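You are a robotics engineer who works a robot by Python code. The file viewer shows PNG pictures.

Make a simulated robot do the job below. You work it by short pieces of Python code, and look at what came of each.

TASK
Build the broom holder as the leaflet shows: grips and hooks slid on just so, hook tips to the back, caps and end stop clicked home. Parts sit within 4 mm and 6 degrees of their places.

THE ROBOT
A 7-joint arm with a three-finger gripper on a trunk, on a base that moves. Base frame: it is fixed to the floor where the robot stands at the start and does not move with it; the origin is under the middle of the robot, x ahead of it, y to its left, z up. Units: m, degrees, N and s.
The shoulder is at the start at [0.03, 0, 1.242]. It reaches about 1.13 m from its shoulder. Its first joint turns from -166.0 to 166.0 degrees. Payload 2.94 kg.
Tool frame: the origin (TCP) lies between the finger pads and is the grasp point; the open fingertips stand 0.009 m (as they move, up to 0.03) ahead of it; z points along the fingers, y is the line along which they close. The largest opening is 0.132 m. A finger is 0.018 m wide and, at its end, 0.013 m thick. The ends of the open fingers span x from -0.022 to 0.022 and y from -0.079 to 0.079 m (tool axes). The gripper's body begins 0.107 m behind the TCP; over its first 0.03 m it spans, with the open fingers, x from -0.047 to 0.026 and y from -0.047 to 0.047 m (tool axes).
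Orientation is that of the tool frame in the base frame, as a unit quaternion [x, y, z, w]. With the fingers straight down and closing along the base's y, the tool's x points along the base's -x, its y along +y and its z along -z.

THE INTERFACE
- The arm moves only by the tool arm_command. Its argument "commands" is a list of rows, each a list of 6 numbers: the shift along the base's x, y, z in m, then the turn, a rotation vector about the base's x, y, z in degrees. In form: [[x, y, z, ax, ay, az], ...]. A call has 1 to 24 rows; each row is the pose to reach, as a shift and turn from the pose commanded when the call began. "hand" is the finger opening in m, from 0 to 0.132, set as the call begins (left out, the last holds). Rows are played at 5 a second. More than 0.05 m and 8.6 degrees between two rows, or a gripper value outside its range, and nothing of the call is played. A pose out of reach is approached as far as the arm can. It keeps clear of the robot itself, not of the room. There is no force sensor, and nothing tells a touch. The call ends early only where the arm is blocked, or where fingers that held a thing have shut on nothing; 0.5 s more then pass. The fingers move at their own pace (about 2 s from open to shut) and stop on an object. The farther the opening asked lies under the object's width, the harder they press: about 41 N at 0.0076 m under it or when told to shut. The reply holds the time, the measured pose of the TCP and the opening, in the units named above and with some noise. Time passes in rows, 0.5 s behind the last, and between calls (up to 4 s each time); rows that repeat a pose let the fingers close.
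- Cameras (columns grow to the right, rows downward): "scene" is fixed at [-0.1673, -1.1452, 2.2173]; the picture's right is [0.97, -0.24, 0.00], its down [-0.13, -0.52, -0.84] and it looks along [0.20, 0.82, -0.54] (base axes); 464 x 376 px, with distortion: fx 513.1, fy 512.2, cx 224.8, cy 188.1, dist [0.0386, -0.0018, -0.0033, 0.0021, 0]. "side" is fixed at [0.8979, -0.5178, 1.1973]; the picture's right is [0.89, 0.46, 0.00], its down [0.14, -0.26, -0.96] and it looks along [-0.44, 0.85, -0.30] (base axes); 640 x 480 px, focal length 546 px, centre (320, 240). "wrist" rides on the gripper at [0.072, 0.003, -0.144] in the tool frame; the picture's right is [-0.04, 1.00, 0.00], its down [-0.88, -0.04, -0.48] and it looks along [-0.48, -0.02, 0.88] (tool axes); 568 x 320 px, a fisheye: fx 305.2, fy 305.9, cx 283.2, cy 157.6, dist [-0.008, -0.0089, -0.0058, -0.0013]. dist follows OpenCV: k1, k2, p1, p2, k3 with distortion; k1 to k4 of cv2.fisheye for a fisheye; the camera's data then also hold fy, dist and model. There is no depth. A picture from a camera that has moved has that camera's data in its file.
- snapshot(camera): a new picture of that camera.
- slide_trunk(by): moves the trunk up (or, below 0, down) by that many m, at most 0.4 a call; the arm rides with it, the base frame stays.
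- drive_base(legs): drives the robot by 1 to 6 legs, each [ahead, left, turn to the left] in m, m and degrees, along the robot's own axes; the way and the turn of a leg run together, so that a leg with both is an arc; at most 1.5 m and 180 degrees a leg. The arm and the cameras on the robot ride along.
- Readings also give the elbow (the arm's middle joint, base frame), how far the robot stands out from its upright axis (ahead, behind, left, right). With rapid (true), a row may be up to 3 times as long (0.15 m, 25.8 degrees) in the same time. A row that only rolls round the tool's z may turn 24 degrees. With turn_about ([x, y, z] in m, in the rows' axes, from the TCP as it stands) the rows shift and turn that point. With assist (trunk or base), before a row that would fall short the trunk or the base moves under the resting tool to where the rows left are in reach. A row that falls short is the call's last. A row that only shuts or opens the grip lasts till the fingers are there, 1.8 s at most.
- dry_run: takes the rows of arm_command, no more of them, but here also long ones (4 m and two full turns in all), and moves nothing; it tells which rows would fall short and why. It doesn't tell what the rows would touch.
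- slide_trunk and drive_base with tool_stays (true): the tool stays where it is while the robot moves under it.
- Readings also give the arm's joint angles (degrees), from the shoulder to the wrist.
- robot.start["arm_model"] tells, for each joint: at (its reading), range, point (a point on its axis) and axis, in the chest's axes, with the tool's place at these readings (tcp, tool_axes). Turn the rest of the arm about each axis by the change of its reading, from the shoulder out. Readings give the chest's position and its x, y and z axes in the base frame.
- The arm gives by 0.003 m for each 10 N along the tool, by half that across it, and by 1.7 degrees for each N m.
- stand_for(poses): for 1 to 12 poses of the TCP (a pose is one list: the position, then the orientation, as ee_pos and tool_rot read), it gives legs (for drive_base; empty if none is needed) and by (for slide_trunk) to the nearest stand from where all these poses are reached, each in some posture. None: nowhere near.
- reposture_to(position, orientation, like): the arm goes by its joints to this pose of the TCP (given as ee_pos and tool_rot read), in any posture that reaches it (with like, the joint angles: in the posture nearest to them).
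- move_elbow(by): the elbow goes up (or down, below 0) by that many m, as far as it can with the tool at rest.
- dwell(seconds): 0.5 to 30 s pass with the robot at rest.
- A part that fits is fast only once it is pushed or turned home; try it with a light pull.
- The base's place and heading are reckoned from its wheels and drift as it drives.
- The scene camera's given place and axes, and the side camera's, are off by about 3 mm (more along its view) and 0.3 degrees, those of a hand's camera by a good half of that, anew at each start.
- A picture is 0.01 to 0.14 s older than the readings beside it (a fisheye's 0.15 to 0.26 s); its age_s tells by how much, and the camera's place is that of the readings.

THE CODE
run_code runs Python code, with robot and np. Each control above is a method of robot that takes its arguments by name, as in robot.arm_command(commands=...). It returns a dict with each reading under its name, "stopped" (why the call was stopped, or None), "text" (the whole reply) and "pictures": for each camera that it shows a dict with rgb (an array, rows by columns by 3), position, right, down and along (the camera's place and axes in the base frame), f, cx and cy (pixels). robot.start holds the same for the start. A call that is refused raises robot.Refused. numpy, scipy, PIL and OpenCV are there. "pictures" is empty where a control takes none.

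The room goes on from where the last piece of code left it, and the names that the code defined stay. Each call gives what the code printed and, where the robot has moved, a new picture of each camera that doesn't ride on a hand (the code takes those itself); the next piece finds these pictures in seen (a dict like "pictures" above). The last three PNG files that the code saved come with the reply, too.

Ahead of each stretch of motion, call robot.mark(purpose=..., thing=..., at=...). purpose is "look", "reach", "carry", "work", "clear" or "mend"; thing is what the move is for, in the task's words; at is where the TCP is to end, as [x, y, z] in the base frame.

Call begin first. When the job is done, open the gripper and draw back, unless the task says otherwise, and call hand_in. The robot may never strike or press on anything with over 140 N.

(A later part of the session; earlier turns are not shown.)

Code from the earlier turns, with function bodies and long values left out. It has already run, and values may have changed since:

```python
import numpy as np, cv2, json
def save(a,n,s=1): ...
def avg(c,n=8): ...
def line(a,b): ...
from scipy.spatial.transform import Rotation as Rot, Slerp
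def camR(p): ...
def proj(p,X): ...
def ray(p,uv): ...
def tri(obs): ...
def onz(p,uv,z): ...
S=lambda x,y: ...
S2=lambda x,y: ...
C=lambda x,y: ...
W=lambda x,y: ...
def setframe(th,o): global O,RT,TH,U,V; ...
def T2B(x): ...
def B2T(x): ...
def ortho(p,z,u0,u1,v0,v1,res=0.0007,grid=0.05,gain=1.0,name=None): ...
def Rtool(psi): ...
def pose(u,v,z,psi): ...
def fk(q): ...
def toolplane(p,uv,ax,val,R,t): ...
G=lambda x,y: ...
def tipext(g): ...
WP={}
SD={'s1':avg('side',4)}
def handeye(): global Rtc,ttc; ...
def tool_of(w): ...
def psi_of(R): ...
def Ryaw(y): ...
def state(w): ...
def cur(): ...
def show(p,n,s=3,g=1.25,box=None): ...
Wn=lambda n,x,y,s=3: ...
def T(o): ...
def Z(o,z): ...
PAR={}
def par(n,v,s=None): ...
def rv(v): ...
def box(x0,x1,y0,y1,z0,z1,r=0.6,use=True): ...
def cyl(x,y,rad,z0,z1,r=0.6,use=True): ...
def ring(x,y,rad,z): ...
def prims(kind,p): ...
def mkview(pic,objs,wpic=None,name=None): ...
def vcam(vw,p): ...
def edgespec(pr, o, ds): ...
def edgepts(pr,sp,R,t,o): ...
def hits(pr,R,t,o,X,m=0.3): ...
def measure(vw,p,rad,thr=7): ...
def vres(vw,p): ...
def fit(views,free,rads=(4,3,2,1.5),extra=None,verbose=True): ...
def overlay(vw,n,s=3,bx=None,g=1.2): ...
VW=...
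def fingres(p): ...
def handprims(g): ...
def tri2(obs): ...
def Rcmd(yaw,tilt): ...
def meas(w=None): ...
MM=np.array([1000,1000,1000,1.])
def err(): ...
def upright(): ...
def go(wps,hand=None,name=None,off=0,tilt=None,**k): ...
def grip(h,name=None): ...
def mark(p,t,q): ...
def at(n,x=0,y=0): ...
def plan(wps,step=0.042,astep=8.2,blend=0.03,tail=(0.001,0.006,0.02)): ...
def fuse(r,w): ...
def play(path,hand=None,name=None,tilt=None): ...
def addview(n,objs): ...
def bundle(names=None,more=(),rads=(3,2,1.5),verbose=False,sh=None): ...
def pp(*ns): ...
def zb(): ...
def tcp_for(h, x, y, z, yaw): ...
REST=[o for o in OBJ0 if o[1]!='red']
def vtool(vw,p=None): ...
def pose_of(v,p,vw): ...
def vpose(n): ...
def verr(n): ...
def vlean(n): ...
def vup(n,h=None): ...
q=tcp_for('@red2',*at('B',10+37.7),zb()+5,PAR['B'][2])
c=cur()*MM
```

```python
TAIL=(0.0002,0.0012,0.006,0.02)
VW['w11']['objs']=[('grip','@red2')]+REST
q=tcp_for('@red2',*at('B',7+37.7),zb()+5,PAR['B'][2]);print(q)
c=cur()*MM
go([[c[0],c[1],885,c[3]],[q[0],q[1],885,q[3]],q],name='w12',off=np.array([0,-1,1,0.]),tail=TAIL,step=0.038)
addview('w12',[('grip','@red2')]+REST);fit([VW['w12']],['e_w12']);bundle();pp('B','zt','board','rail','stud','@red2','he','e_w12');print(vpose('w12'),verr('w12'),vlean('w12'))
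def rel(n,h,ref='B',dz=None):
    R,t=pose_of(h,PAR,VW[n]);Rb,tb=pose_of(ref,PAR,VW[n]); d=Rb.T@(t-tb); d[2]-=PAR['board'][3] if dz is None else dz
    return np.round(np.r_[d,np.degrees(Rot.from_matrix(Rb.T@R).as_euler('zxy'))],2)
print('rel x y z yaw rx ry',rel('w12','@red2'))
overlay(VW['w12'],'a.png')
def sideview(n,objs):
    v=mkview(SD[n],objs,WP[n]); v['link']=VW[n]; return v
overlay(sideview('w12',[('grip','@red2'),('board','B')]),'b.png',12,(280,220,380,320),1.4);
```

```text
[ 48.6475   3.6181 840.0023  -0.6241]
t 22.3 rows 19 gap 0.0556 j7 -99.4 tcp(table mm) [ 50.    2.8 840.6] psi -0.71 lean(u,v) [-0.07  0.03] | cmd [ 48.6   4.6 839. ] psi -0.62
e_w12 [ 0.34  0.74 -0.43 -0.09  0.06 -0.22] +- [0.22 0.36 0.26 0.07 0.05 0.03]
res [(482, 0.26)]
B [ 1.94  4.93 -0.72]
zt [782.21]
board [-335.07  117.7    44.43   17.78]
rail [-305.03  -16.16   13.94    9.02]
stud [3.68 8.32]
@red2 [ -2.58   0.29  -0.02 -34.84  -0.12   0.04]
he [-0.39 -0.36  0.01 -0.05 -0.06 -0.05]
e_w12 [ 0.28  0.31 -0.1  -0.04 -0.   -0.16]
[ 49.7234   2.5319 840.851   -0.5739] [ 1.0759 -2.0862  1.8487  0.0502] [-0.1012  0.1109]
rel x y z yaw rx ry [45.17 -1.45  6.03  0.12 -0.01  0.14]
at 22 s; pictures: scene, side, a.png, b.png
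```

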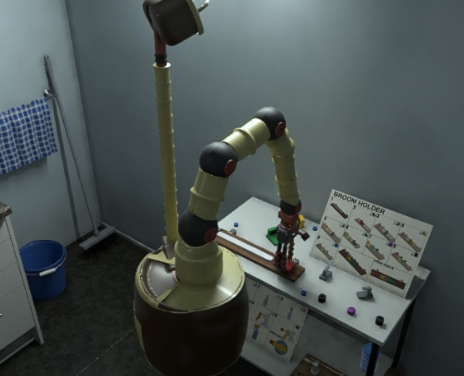

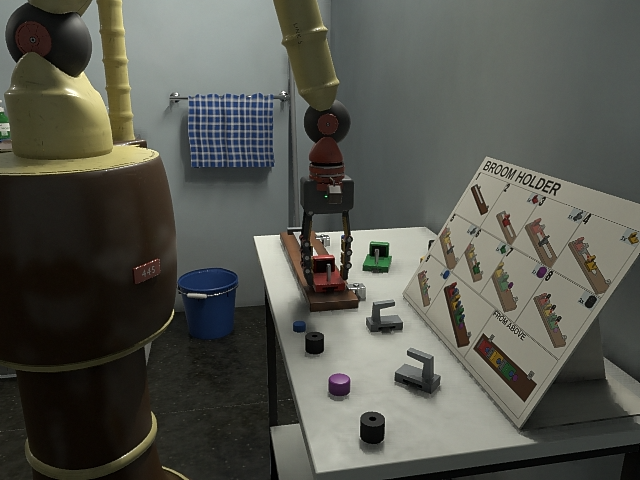

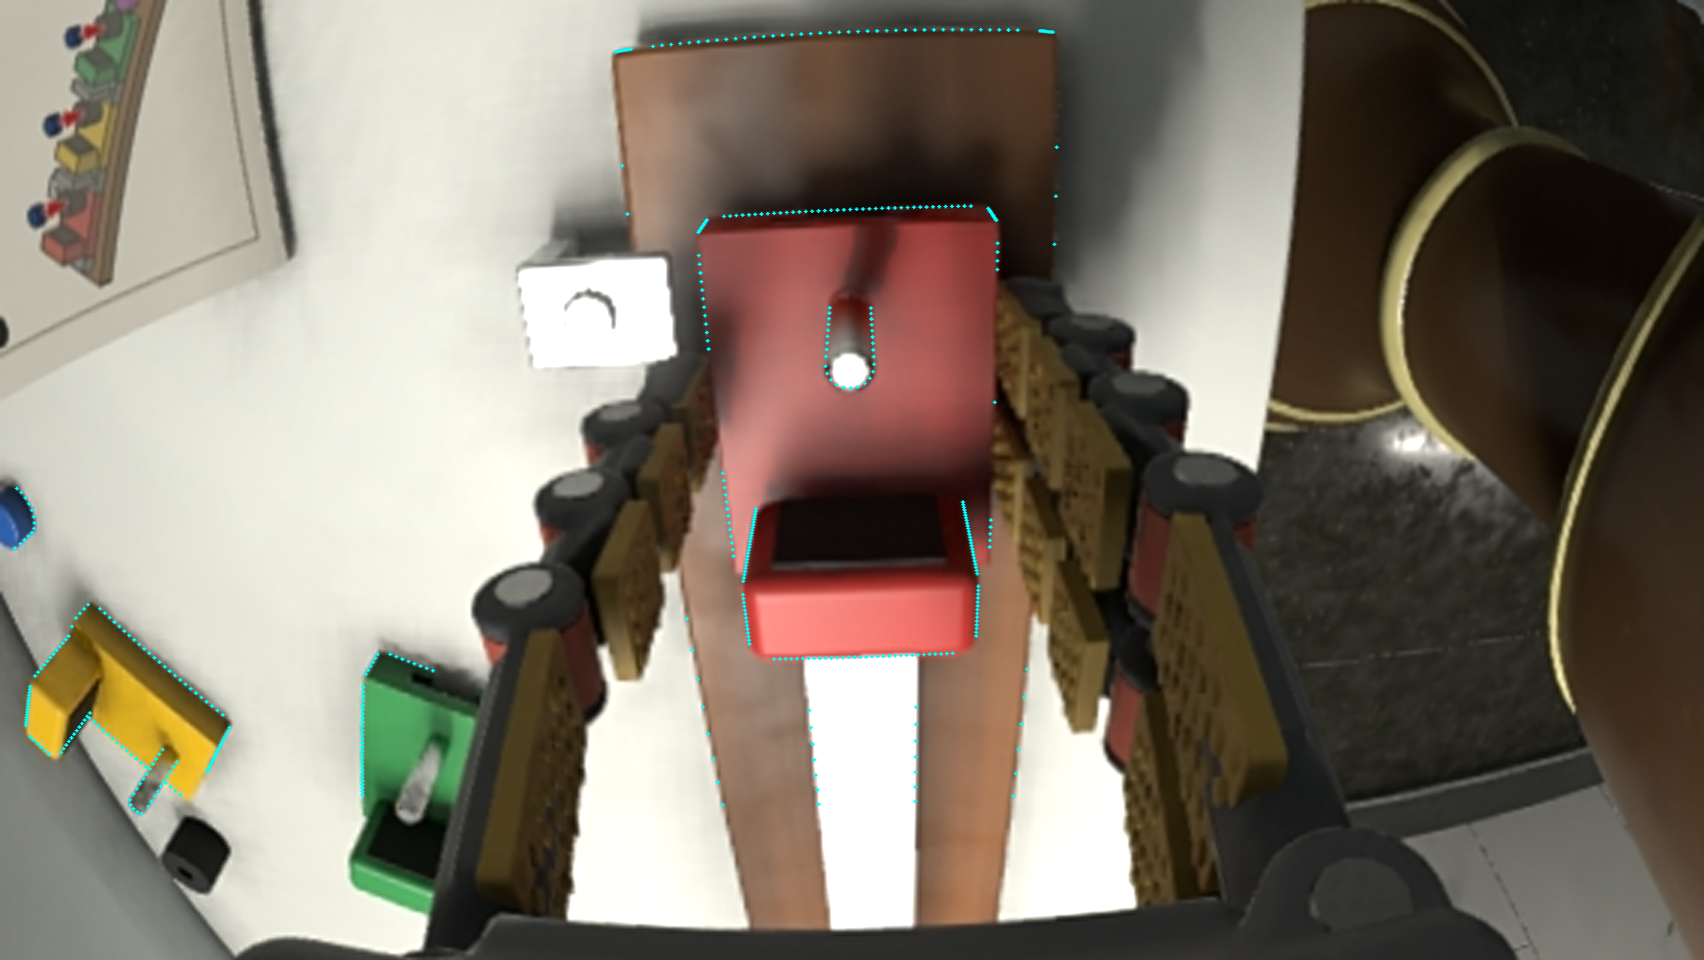

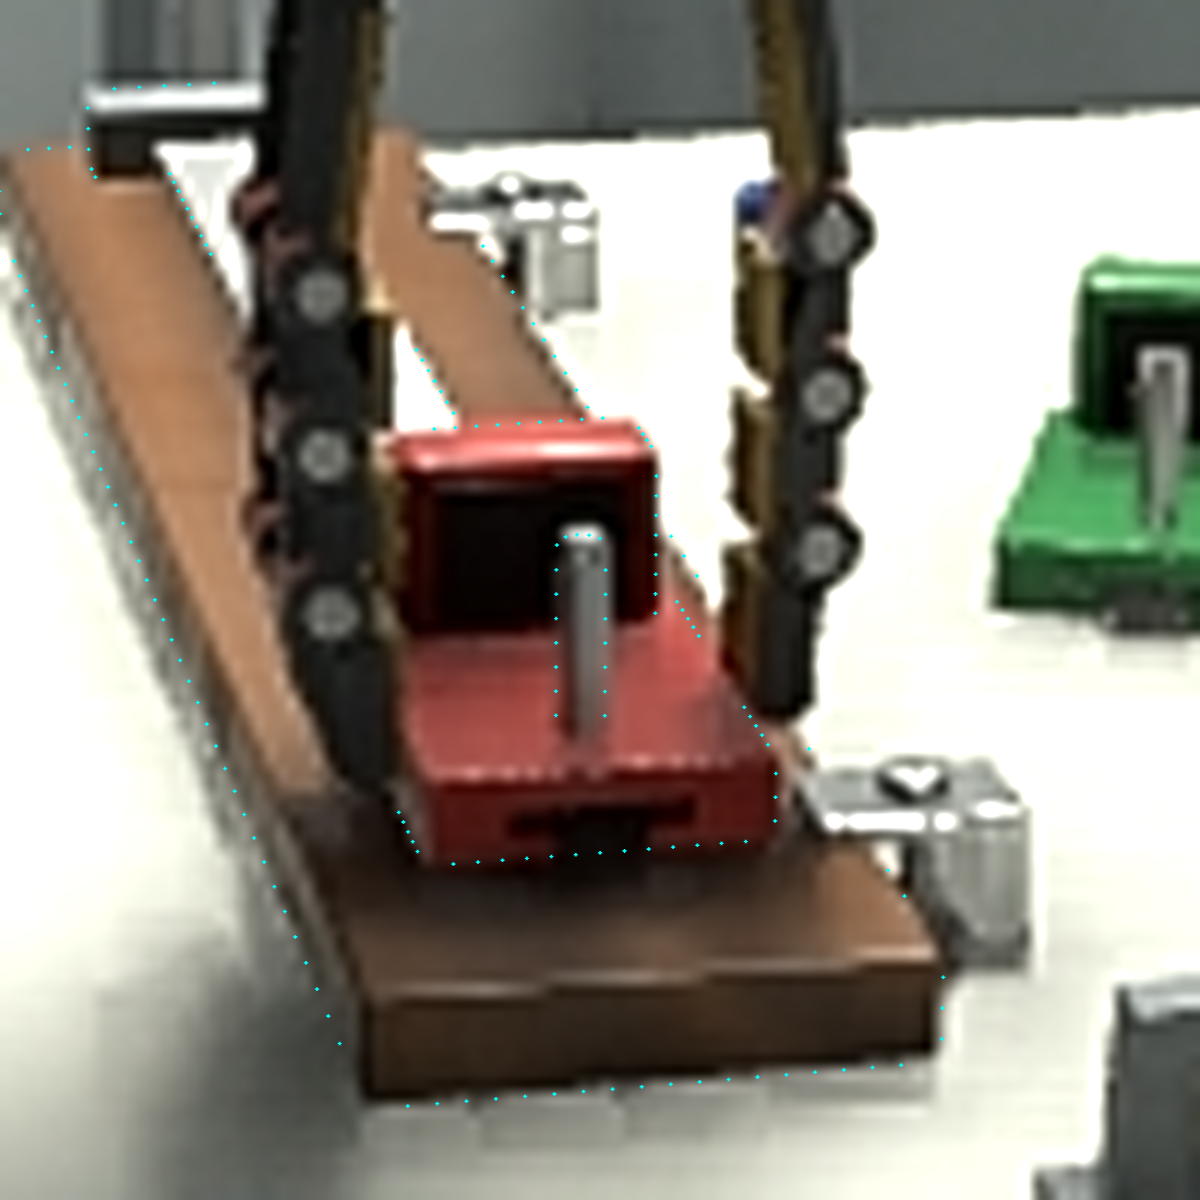

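```python
import inspect
_es=edgespec
def edgespec(pr,o,ds):
    if pr['k']=='b' and pr['h'].max()>100:
        sp=_es(pr,o,ds); lg=sp[:,3]==1; out=[sp[~lg]]
        for e in {tuple(x) for x in sp[lg][:,6:]}:
            x=-pr['h'][0]*.99; L=[]
            while x<pr['h'][0]*.99:
                P_=np.array(e)*pr['h']+[x,0,0]; d=P_-o; D=np.linalg.norm(d); L.append([x/pr['h'][0],e[1],e[2],1,0,0,*e]); x+=D*ds/np.linalg.norm(o)*D/np.hypot(d[1],d[2])
            out.append(np.array(L))
        return np.concatenate(out)
    return _es(pr,o,ds)
_hp=handprims
def handprims(g):
    L=_hp(g); L[5]=box(-50,23,-48,48,-400,-110,0,False); return L
bundle();pp('B','zt','board','rail','stud','@red2','he','e_w12')
r_=rel('w12','@red2');print(r_)
def along(x,r_,y=0,z=0,base=None):
    # commanded pose that moves the held thing from r_ (board frame) to x,y,z
    c=(cur()*MM if base is None else base); d=rv([0,0,PAR['B'][2]])@(np.array([x,y,z])-r_[:3]); return c+np.r_[d,-((r_[3]+90)%180-90)]
path=np.array([along(39,r_,z=3),along(33,r_,z=0.4),along(27,r_,z=0),along(22,r_,z=0),along(17,r_,z=0),along(13,r_,z=0),along(12,r_,z=0)])
mark('work','red grip',along(-267,r_))
play(path/MM,name='w13')
par('@red3',PAR['@red2'],[5,5,5,3,3,3])
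addview('w13',[('grip','@red3')]+REST);fit([VW['w13']],['e_w13','@red3']);print(vpose('w13'),verr('w13'),vlean('w13'),rel('w13','@red3'))
overlay(VW['w13'],'a.png');overlay(sideview('w13',[('grip','@red3'),('board','B')]),'b.png',12,(280,220,380,320),1.4);
```

```text
B [ 1.97  5.09 -0.71]
zt [782.18]
board [-335.19  117.63   44.35   17.91]
rail [-305.02  -16.22   13.99    8.68]
stud [3.62 8.27]
@red2 [ -2.66   0.3   -0.03 -34.92  -0.1    0.05]
he [-0.35 -0.31  0.04 -0.04 -0.07 -0.05]
e_w12 [ 0.36  0.17  0.32 -0.02 -0.06 -0.17]
[45.03 -1.49  5.39  0.08  0.06  0.13]
t 24.4 rows 7 gap 0.0556 j7 -94.8 tcp(table mm) [ 16.7   4.7 835.1] psi -0.69 lean(u,v) [0.06 0.1 ] | cmd [ 15.6   6.5 833.6] psi -0.70
e_w13 [ 0.3  -0.14  0.03 -0.03 -0.03 -0.03] +- [0.13 0.29 0.15 0.06 0.03 0.03]
@red3 [ -2.56   0.17   0.11 -34.68  -0.32   0.16] +- [0.13 0.08 0.08 0.15 0.15 0.19]
res [(662, 0.23)]
[ 16.6942   4.4783 835.0487  -0.6726] [ 1.0558 -2.0378  1.4364  0.0315] [0.0263 0.1463] [12.18 -0.17  0.27  0.15 -0.17  0.14]
at 24 s; pictures: scene, side, a.png, b.png
```

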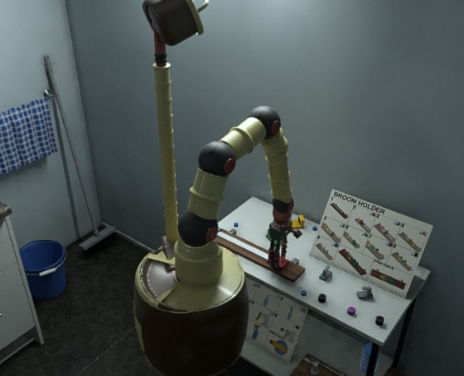

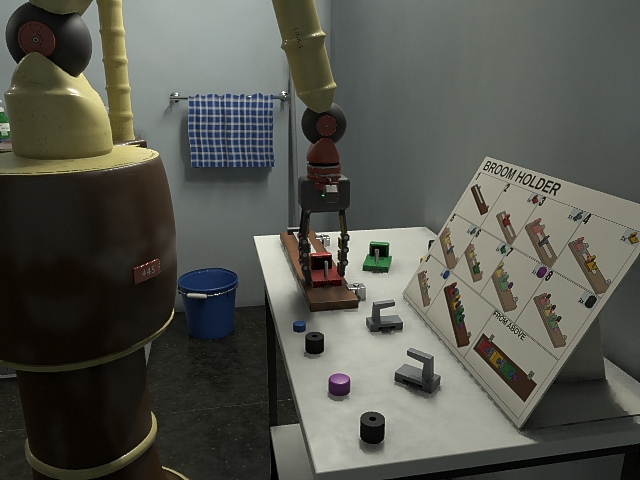

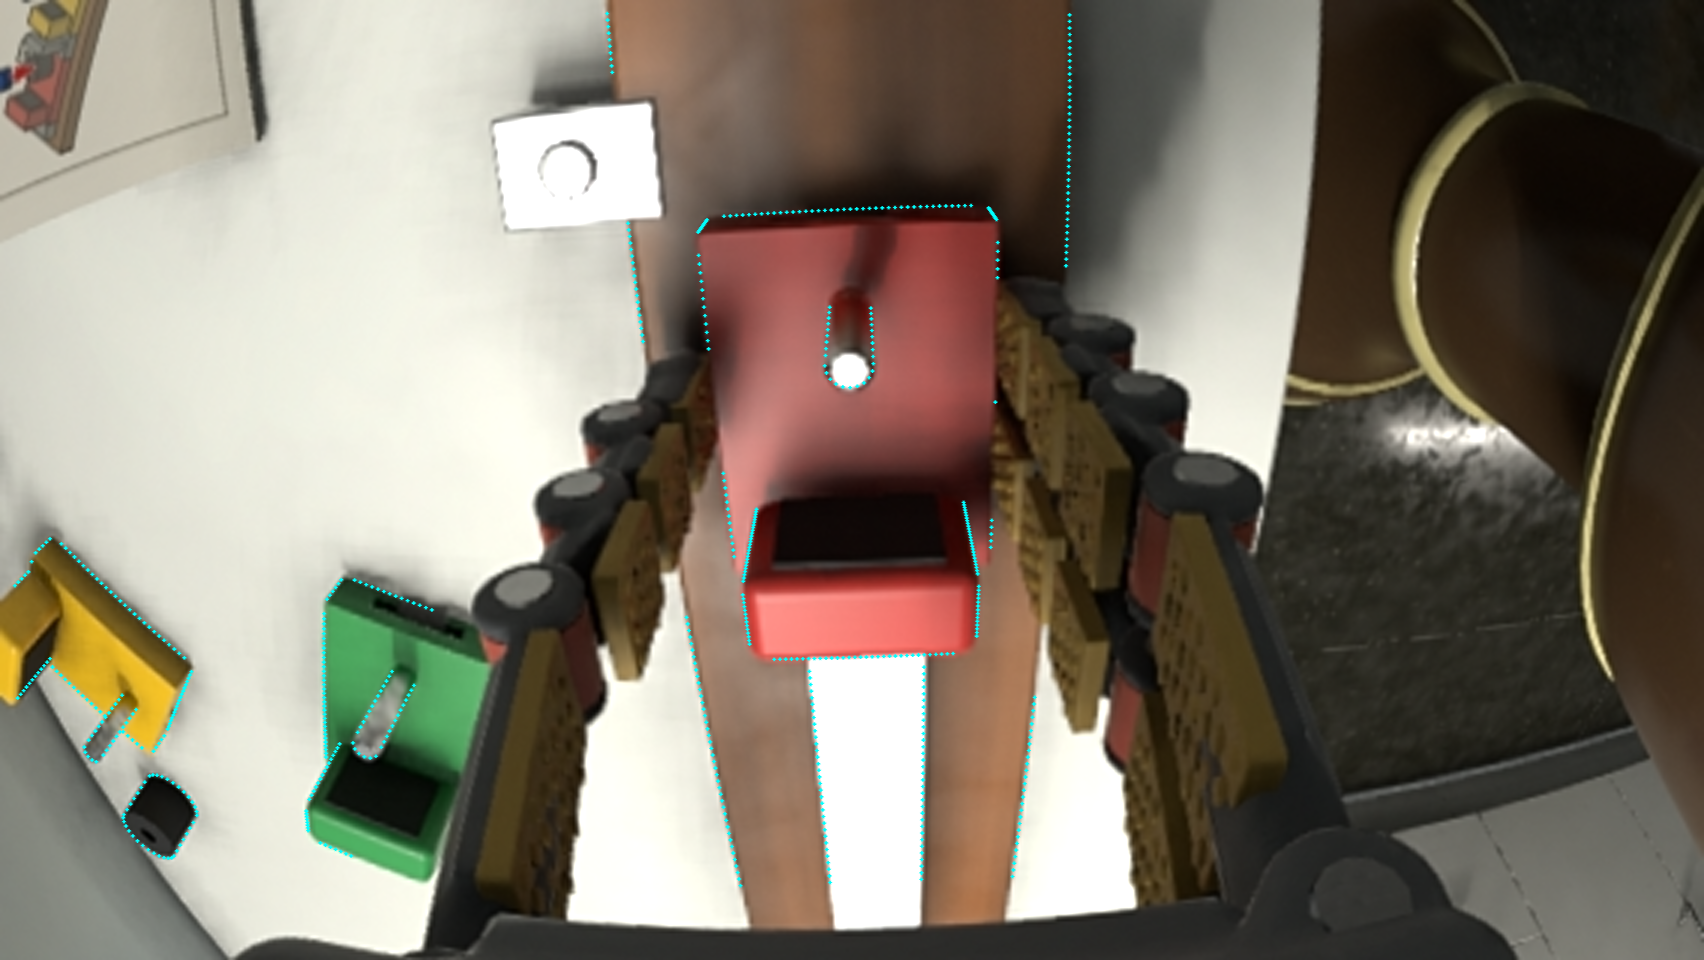

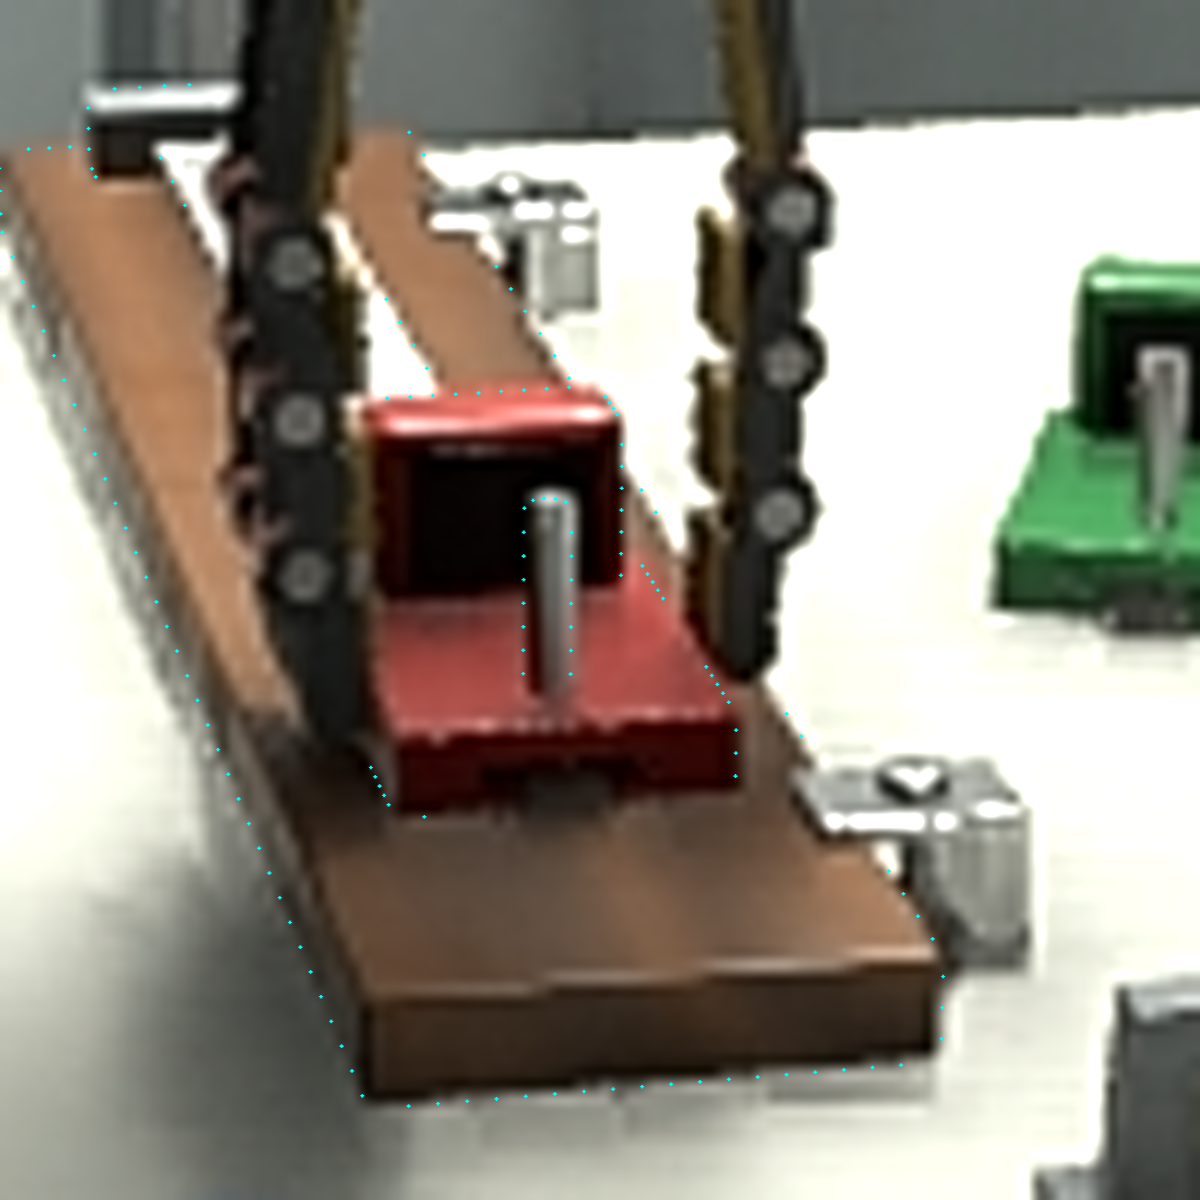

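```python
r_=rel('w13','@red3')
xs=[4,-8,-24,-46,-72,-100,-128,-156,-182,-202,-214,-219,-220]
play(np.array([along(x,r_,z=0.25) for x in xs])/MM,name='w14')
par('@red4',PAR['@red3'],[5,5,5,3,3,3])
addview('w14',[('grip','@red4')]+REST);fit([VW['w14']],['e_w14','@red4']);bundle();pp('B','zt','board','rail','stop','e_w14');print(vpose('w14'),verr('w14'),vlean('w14'),rel('w14','@red4'))
overlay(VW['w14'],'a.png');overlay(sideview('w14',[('grip','@red4'),('board','B')]),'b.png',16,(270,200,345,275),1.4);
```

```text
t 27.3 rows 13 gap 0.0556 j7 -66.9 tcp(table mm) [-215.1    7.6  835.5] psi -0.72 lean(u,v) [0.04 0.16] | cmd [-216.5    9.6  833.6] psi -0.85
e_w14 [-0.53 -2.03 -0.09 -0.14  0.04 -0.06] +- [0.17 0.21 0.1  0.05 0.05 0.03]
@red4 [ -2.8    0.15   0.1  -34.87  -0.34   0.37] +- [0.16 0.07 0.09 0.16 0.16 0.21]
res [(565, 0.24)]
B [ 1.82  4.89 -0.71]
zt [782.33]
board [-333.87  117.58   44.37   18.14]
rail [-305.97  -16.17   14.02    8.78]
stop [14.21 27.46 16.24]
e_w14 [-0.32 -1.31  0.06 -0.02  0.03 -0.07]
[-214.011     7.8072  834.8434   -0.644 ] [ 2.5108 -1.7478  1.2511  0.2101] [0.0129 0.1736] [-218.42    0.47   -0.33    0.17   -0.18    0.43]
at 27 s; pictures: scene, side, a.png, b.png
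```

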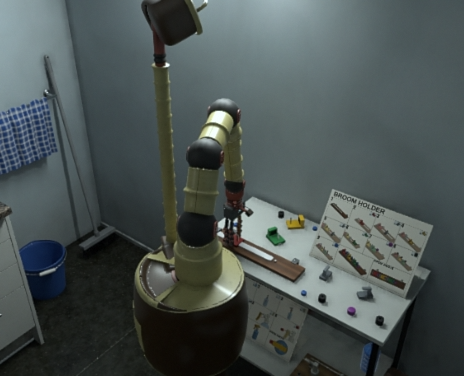

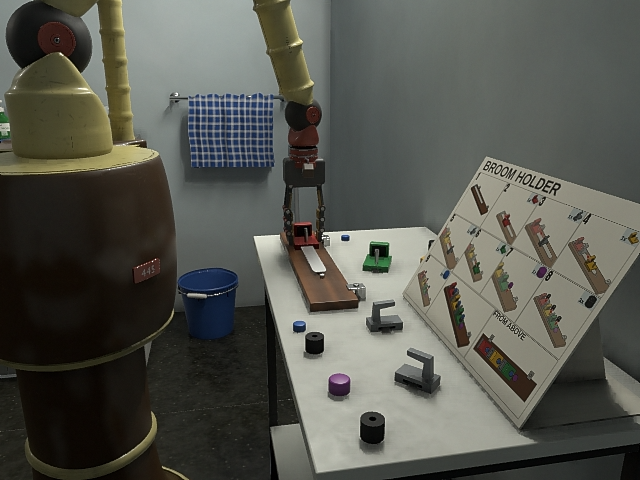

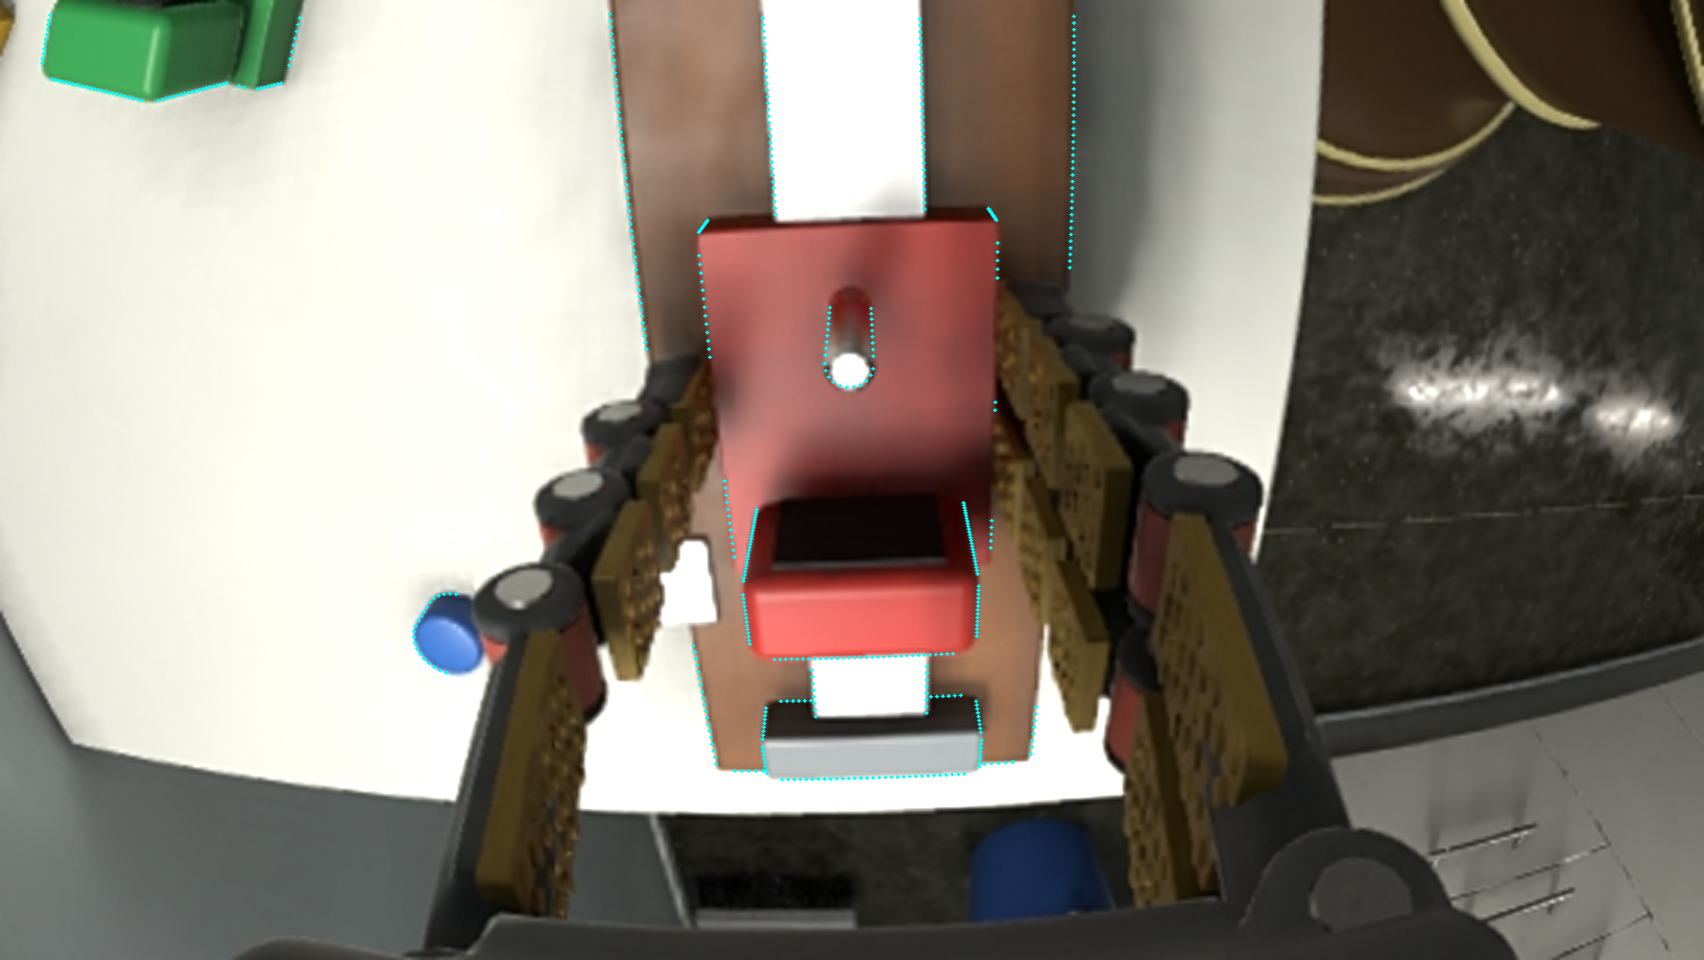

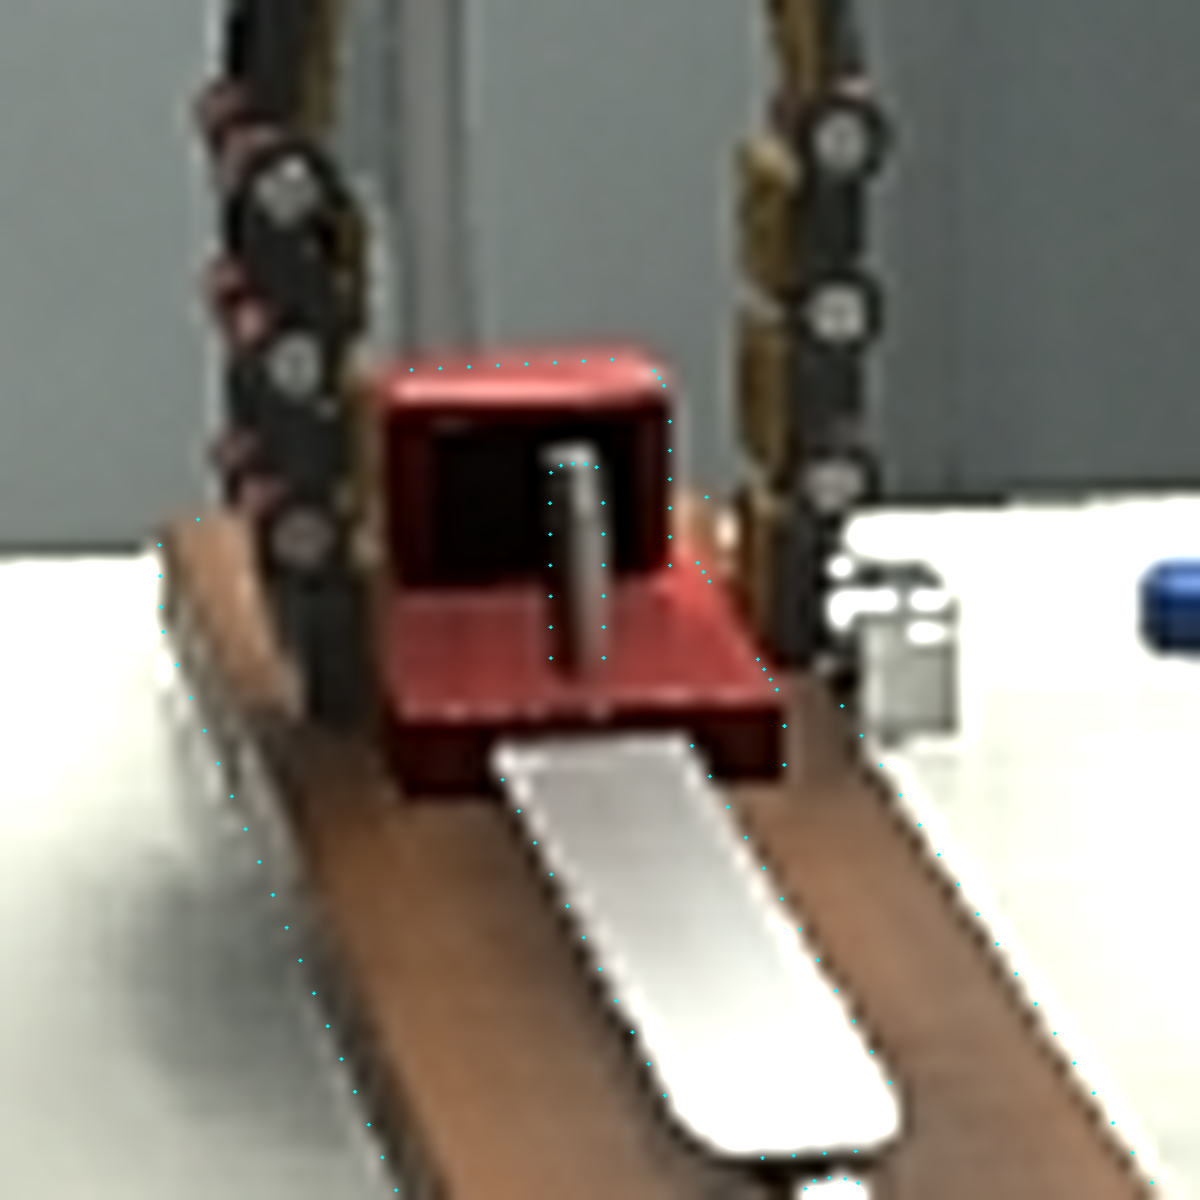

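```python
r_=rel('w14','@red4'); r_[0]=-219.5
xs=[-226,-236,-245,-253,-260,-265,-267.6,-268.1]
play(np.array([along(x,r_,z=0.1) for x in xs])/MM,name='w15')
par('@red5',PAR['@red4'],[5,5,5,3,3,3])
addview('w15',[('grip','@red5')]+REST);fit([VW['w15']],['e_w15','@red5']);print(vpose('w15'),verr('w15'),vlean('w15'),rel('w15','@red5'))
overlay(VW['w15'],'a.png');overlay(sideview('w15',[('grip','@red5'),('board','B')]),'b.png',16,(270,200,345,275),1.4);
```

```text
t 29.1 rows 8 gap 0.0556 j7 -61.5 tcp(table mm) [-263.2    8.4  835.7] psi -1.20 lean(u,v) [ 0.09 -0.07] | cmd [-265.1    9.7  834. ] psi -1.02
e_w15 [ 0.17 -1.12  0.18  0.03 -0.01 -0.18] +- [0.21 0.32 0.19 0.08 0.06 0.06]
@red5 [ -2.5    0.07   0.14 -34.71  -0.52   0.39] +- [0.15 0.08 0.1  0.16 0.17 0.2 ]
res [(406, 0.22)]
[-262.244     8.2107  834.9205   -1.042 ] [ 2.8799 -1.4773  0.8981 -0.0179] [0.1282 0.0273] [-266.5     0.14   -0.26   -0.2    -0.49    0.26]
at 29 s; pictures: scene, side, a.png, b.png
```

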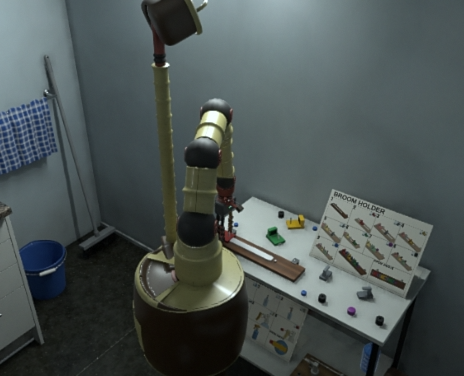

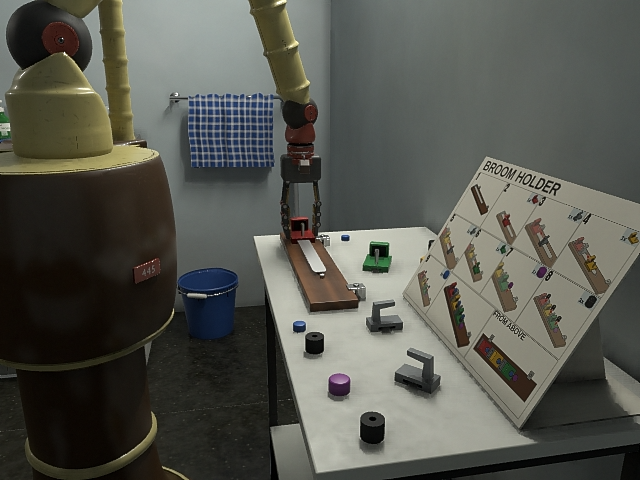

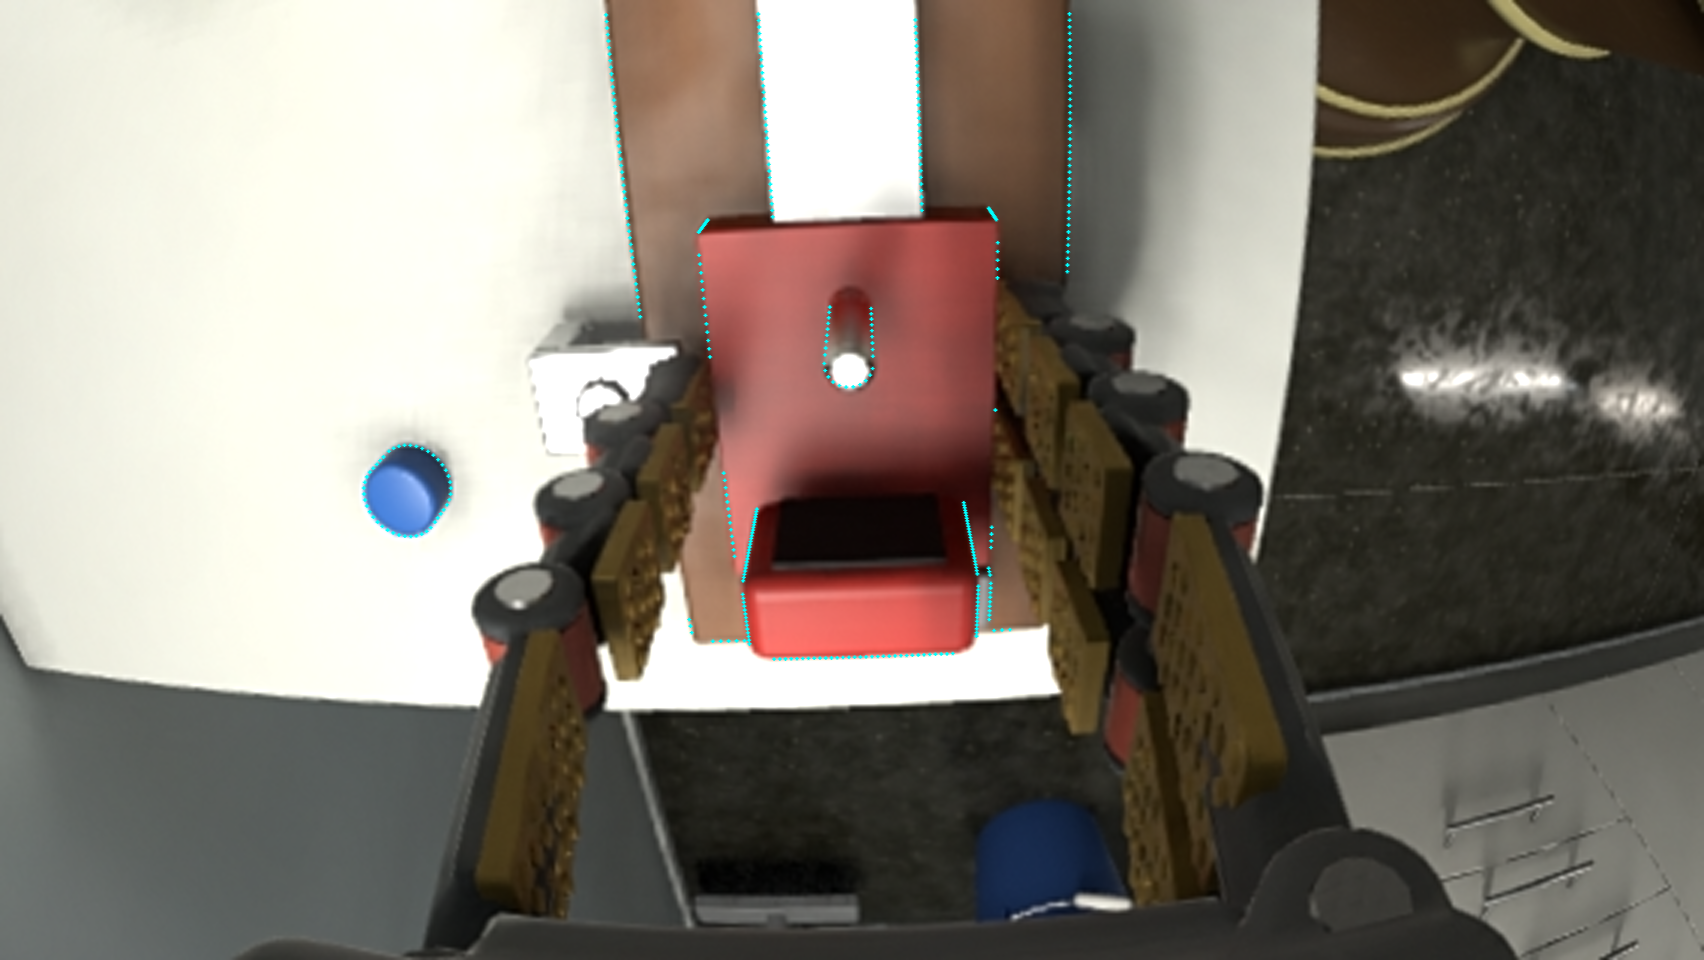

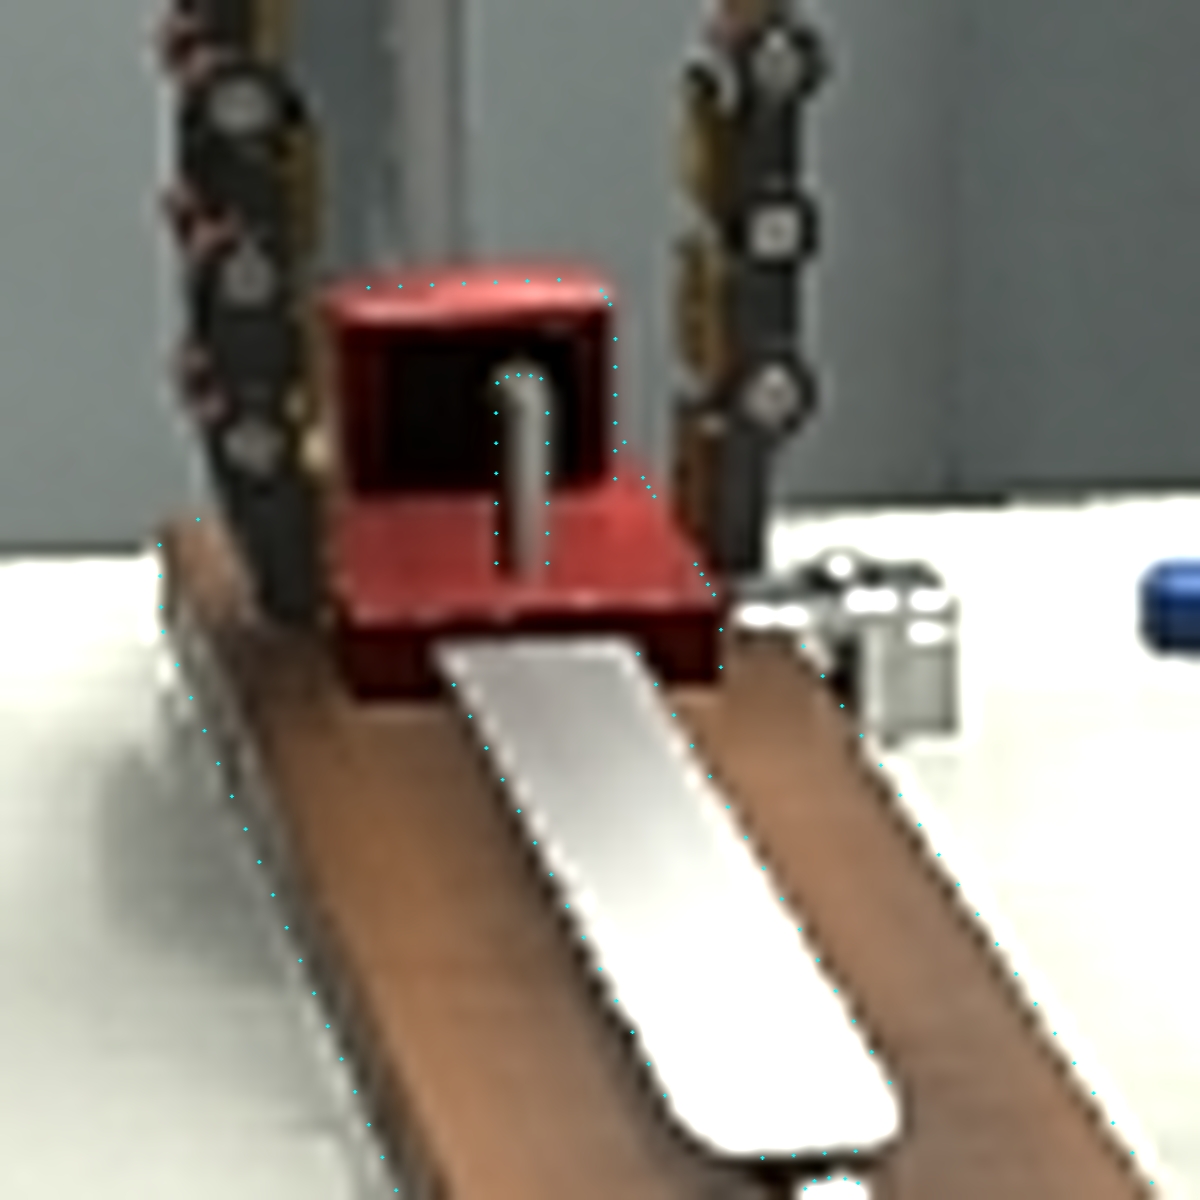

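```python
r_=rel('w15','@red5')
play(np.array([along(-268.0,r_,y=0.3,z=-0.2)])/MM,name='w16')
c=cur()*MM
mark('clear','red grip',c+[20,0,50,0])
grip(0.074)
q=[*at('hA',2.5),866,PAR['hA'][2]]
mark('reach','first hook',[q[0],q[1],814.5])
OFF=np.array([1,-2,1.5,0.])
go([c+[5,0,55,0]+OFF,[q[0]-20,q[1],890,q[3]],q],name='w17',off=OFF,tail=TAIL)
par('redB',[*at('B',-268,0.3),PAR['B'][2],PAR['board'][3],0,0],[3,2,2,.3,.05,.05])
REST=REST+[('grip','redB')]
addview('w17',REST);fit([VW['w17']],['e_w17','hA'],rads=(5,3,2));bundle();pp('hA','hook','post','zt','e_w17');print(vpose('w17'),verr('w17'),vlean('w17'))
overlay(VW['w17'],'a.png');overlay(sideview('w17',[('grip','redB'),('board','B')]),'b.png',16,(270,200,345,275),1.4);
```

```text
t 29.5 rows 1 gap 0.0556 j7 -61.1 tcp(table mm) [-263.3    8.4  835.7] psi -1.13 lean(u,v) [ 0.27 -0.07] | cmd [-266.6    9.9  834.1] psi -0.82
t 30.5 rows 1 gap 0.074 j7 -61.0 tcp(table mm) [-265.7    8.3  836.6] psi -1.07 lean(u,v) [ 0.32 -0.17] | cmd [-266.6    9.9  834.1] psi -0.82
t 34.0 rows 17 gap 0.074 j7 -112.6 tcp(table mm) [203.3  71.2 866.3] psi -1.46 lean(u,v) [-0.1  0. ] | cmd [203.5  72.1 864.5] psi -1.36
e_w17 [ 0.51  0.38  0.16 -0.19  0.11  0.03] +- [0.32 0.32 0.17 0.06 0.06 0.04]
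hA [202.01  69.94  -0.26] +- [0.15 0.14 0.36]
res [(293, 0.37)]
hA [201.98  70.07  -0.83]
hook [14.68 28.01]
post [  5.64 -21.07  -9.5   15.85  37.9   47.37]
zt [782.27]
e_w17 [ 0.4   0.6  -0.   -0.11  0.11  0.06]
[202.4681  70.6019 866.6834  -1.4565] [-0.9921 -1.5217  2.1834 -0.092 ] [-0.218 -0.11 ]
at 34 s; pictures: scene, side, a.png, b.png
```

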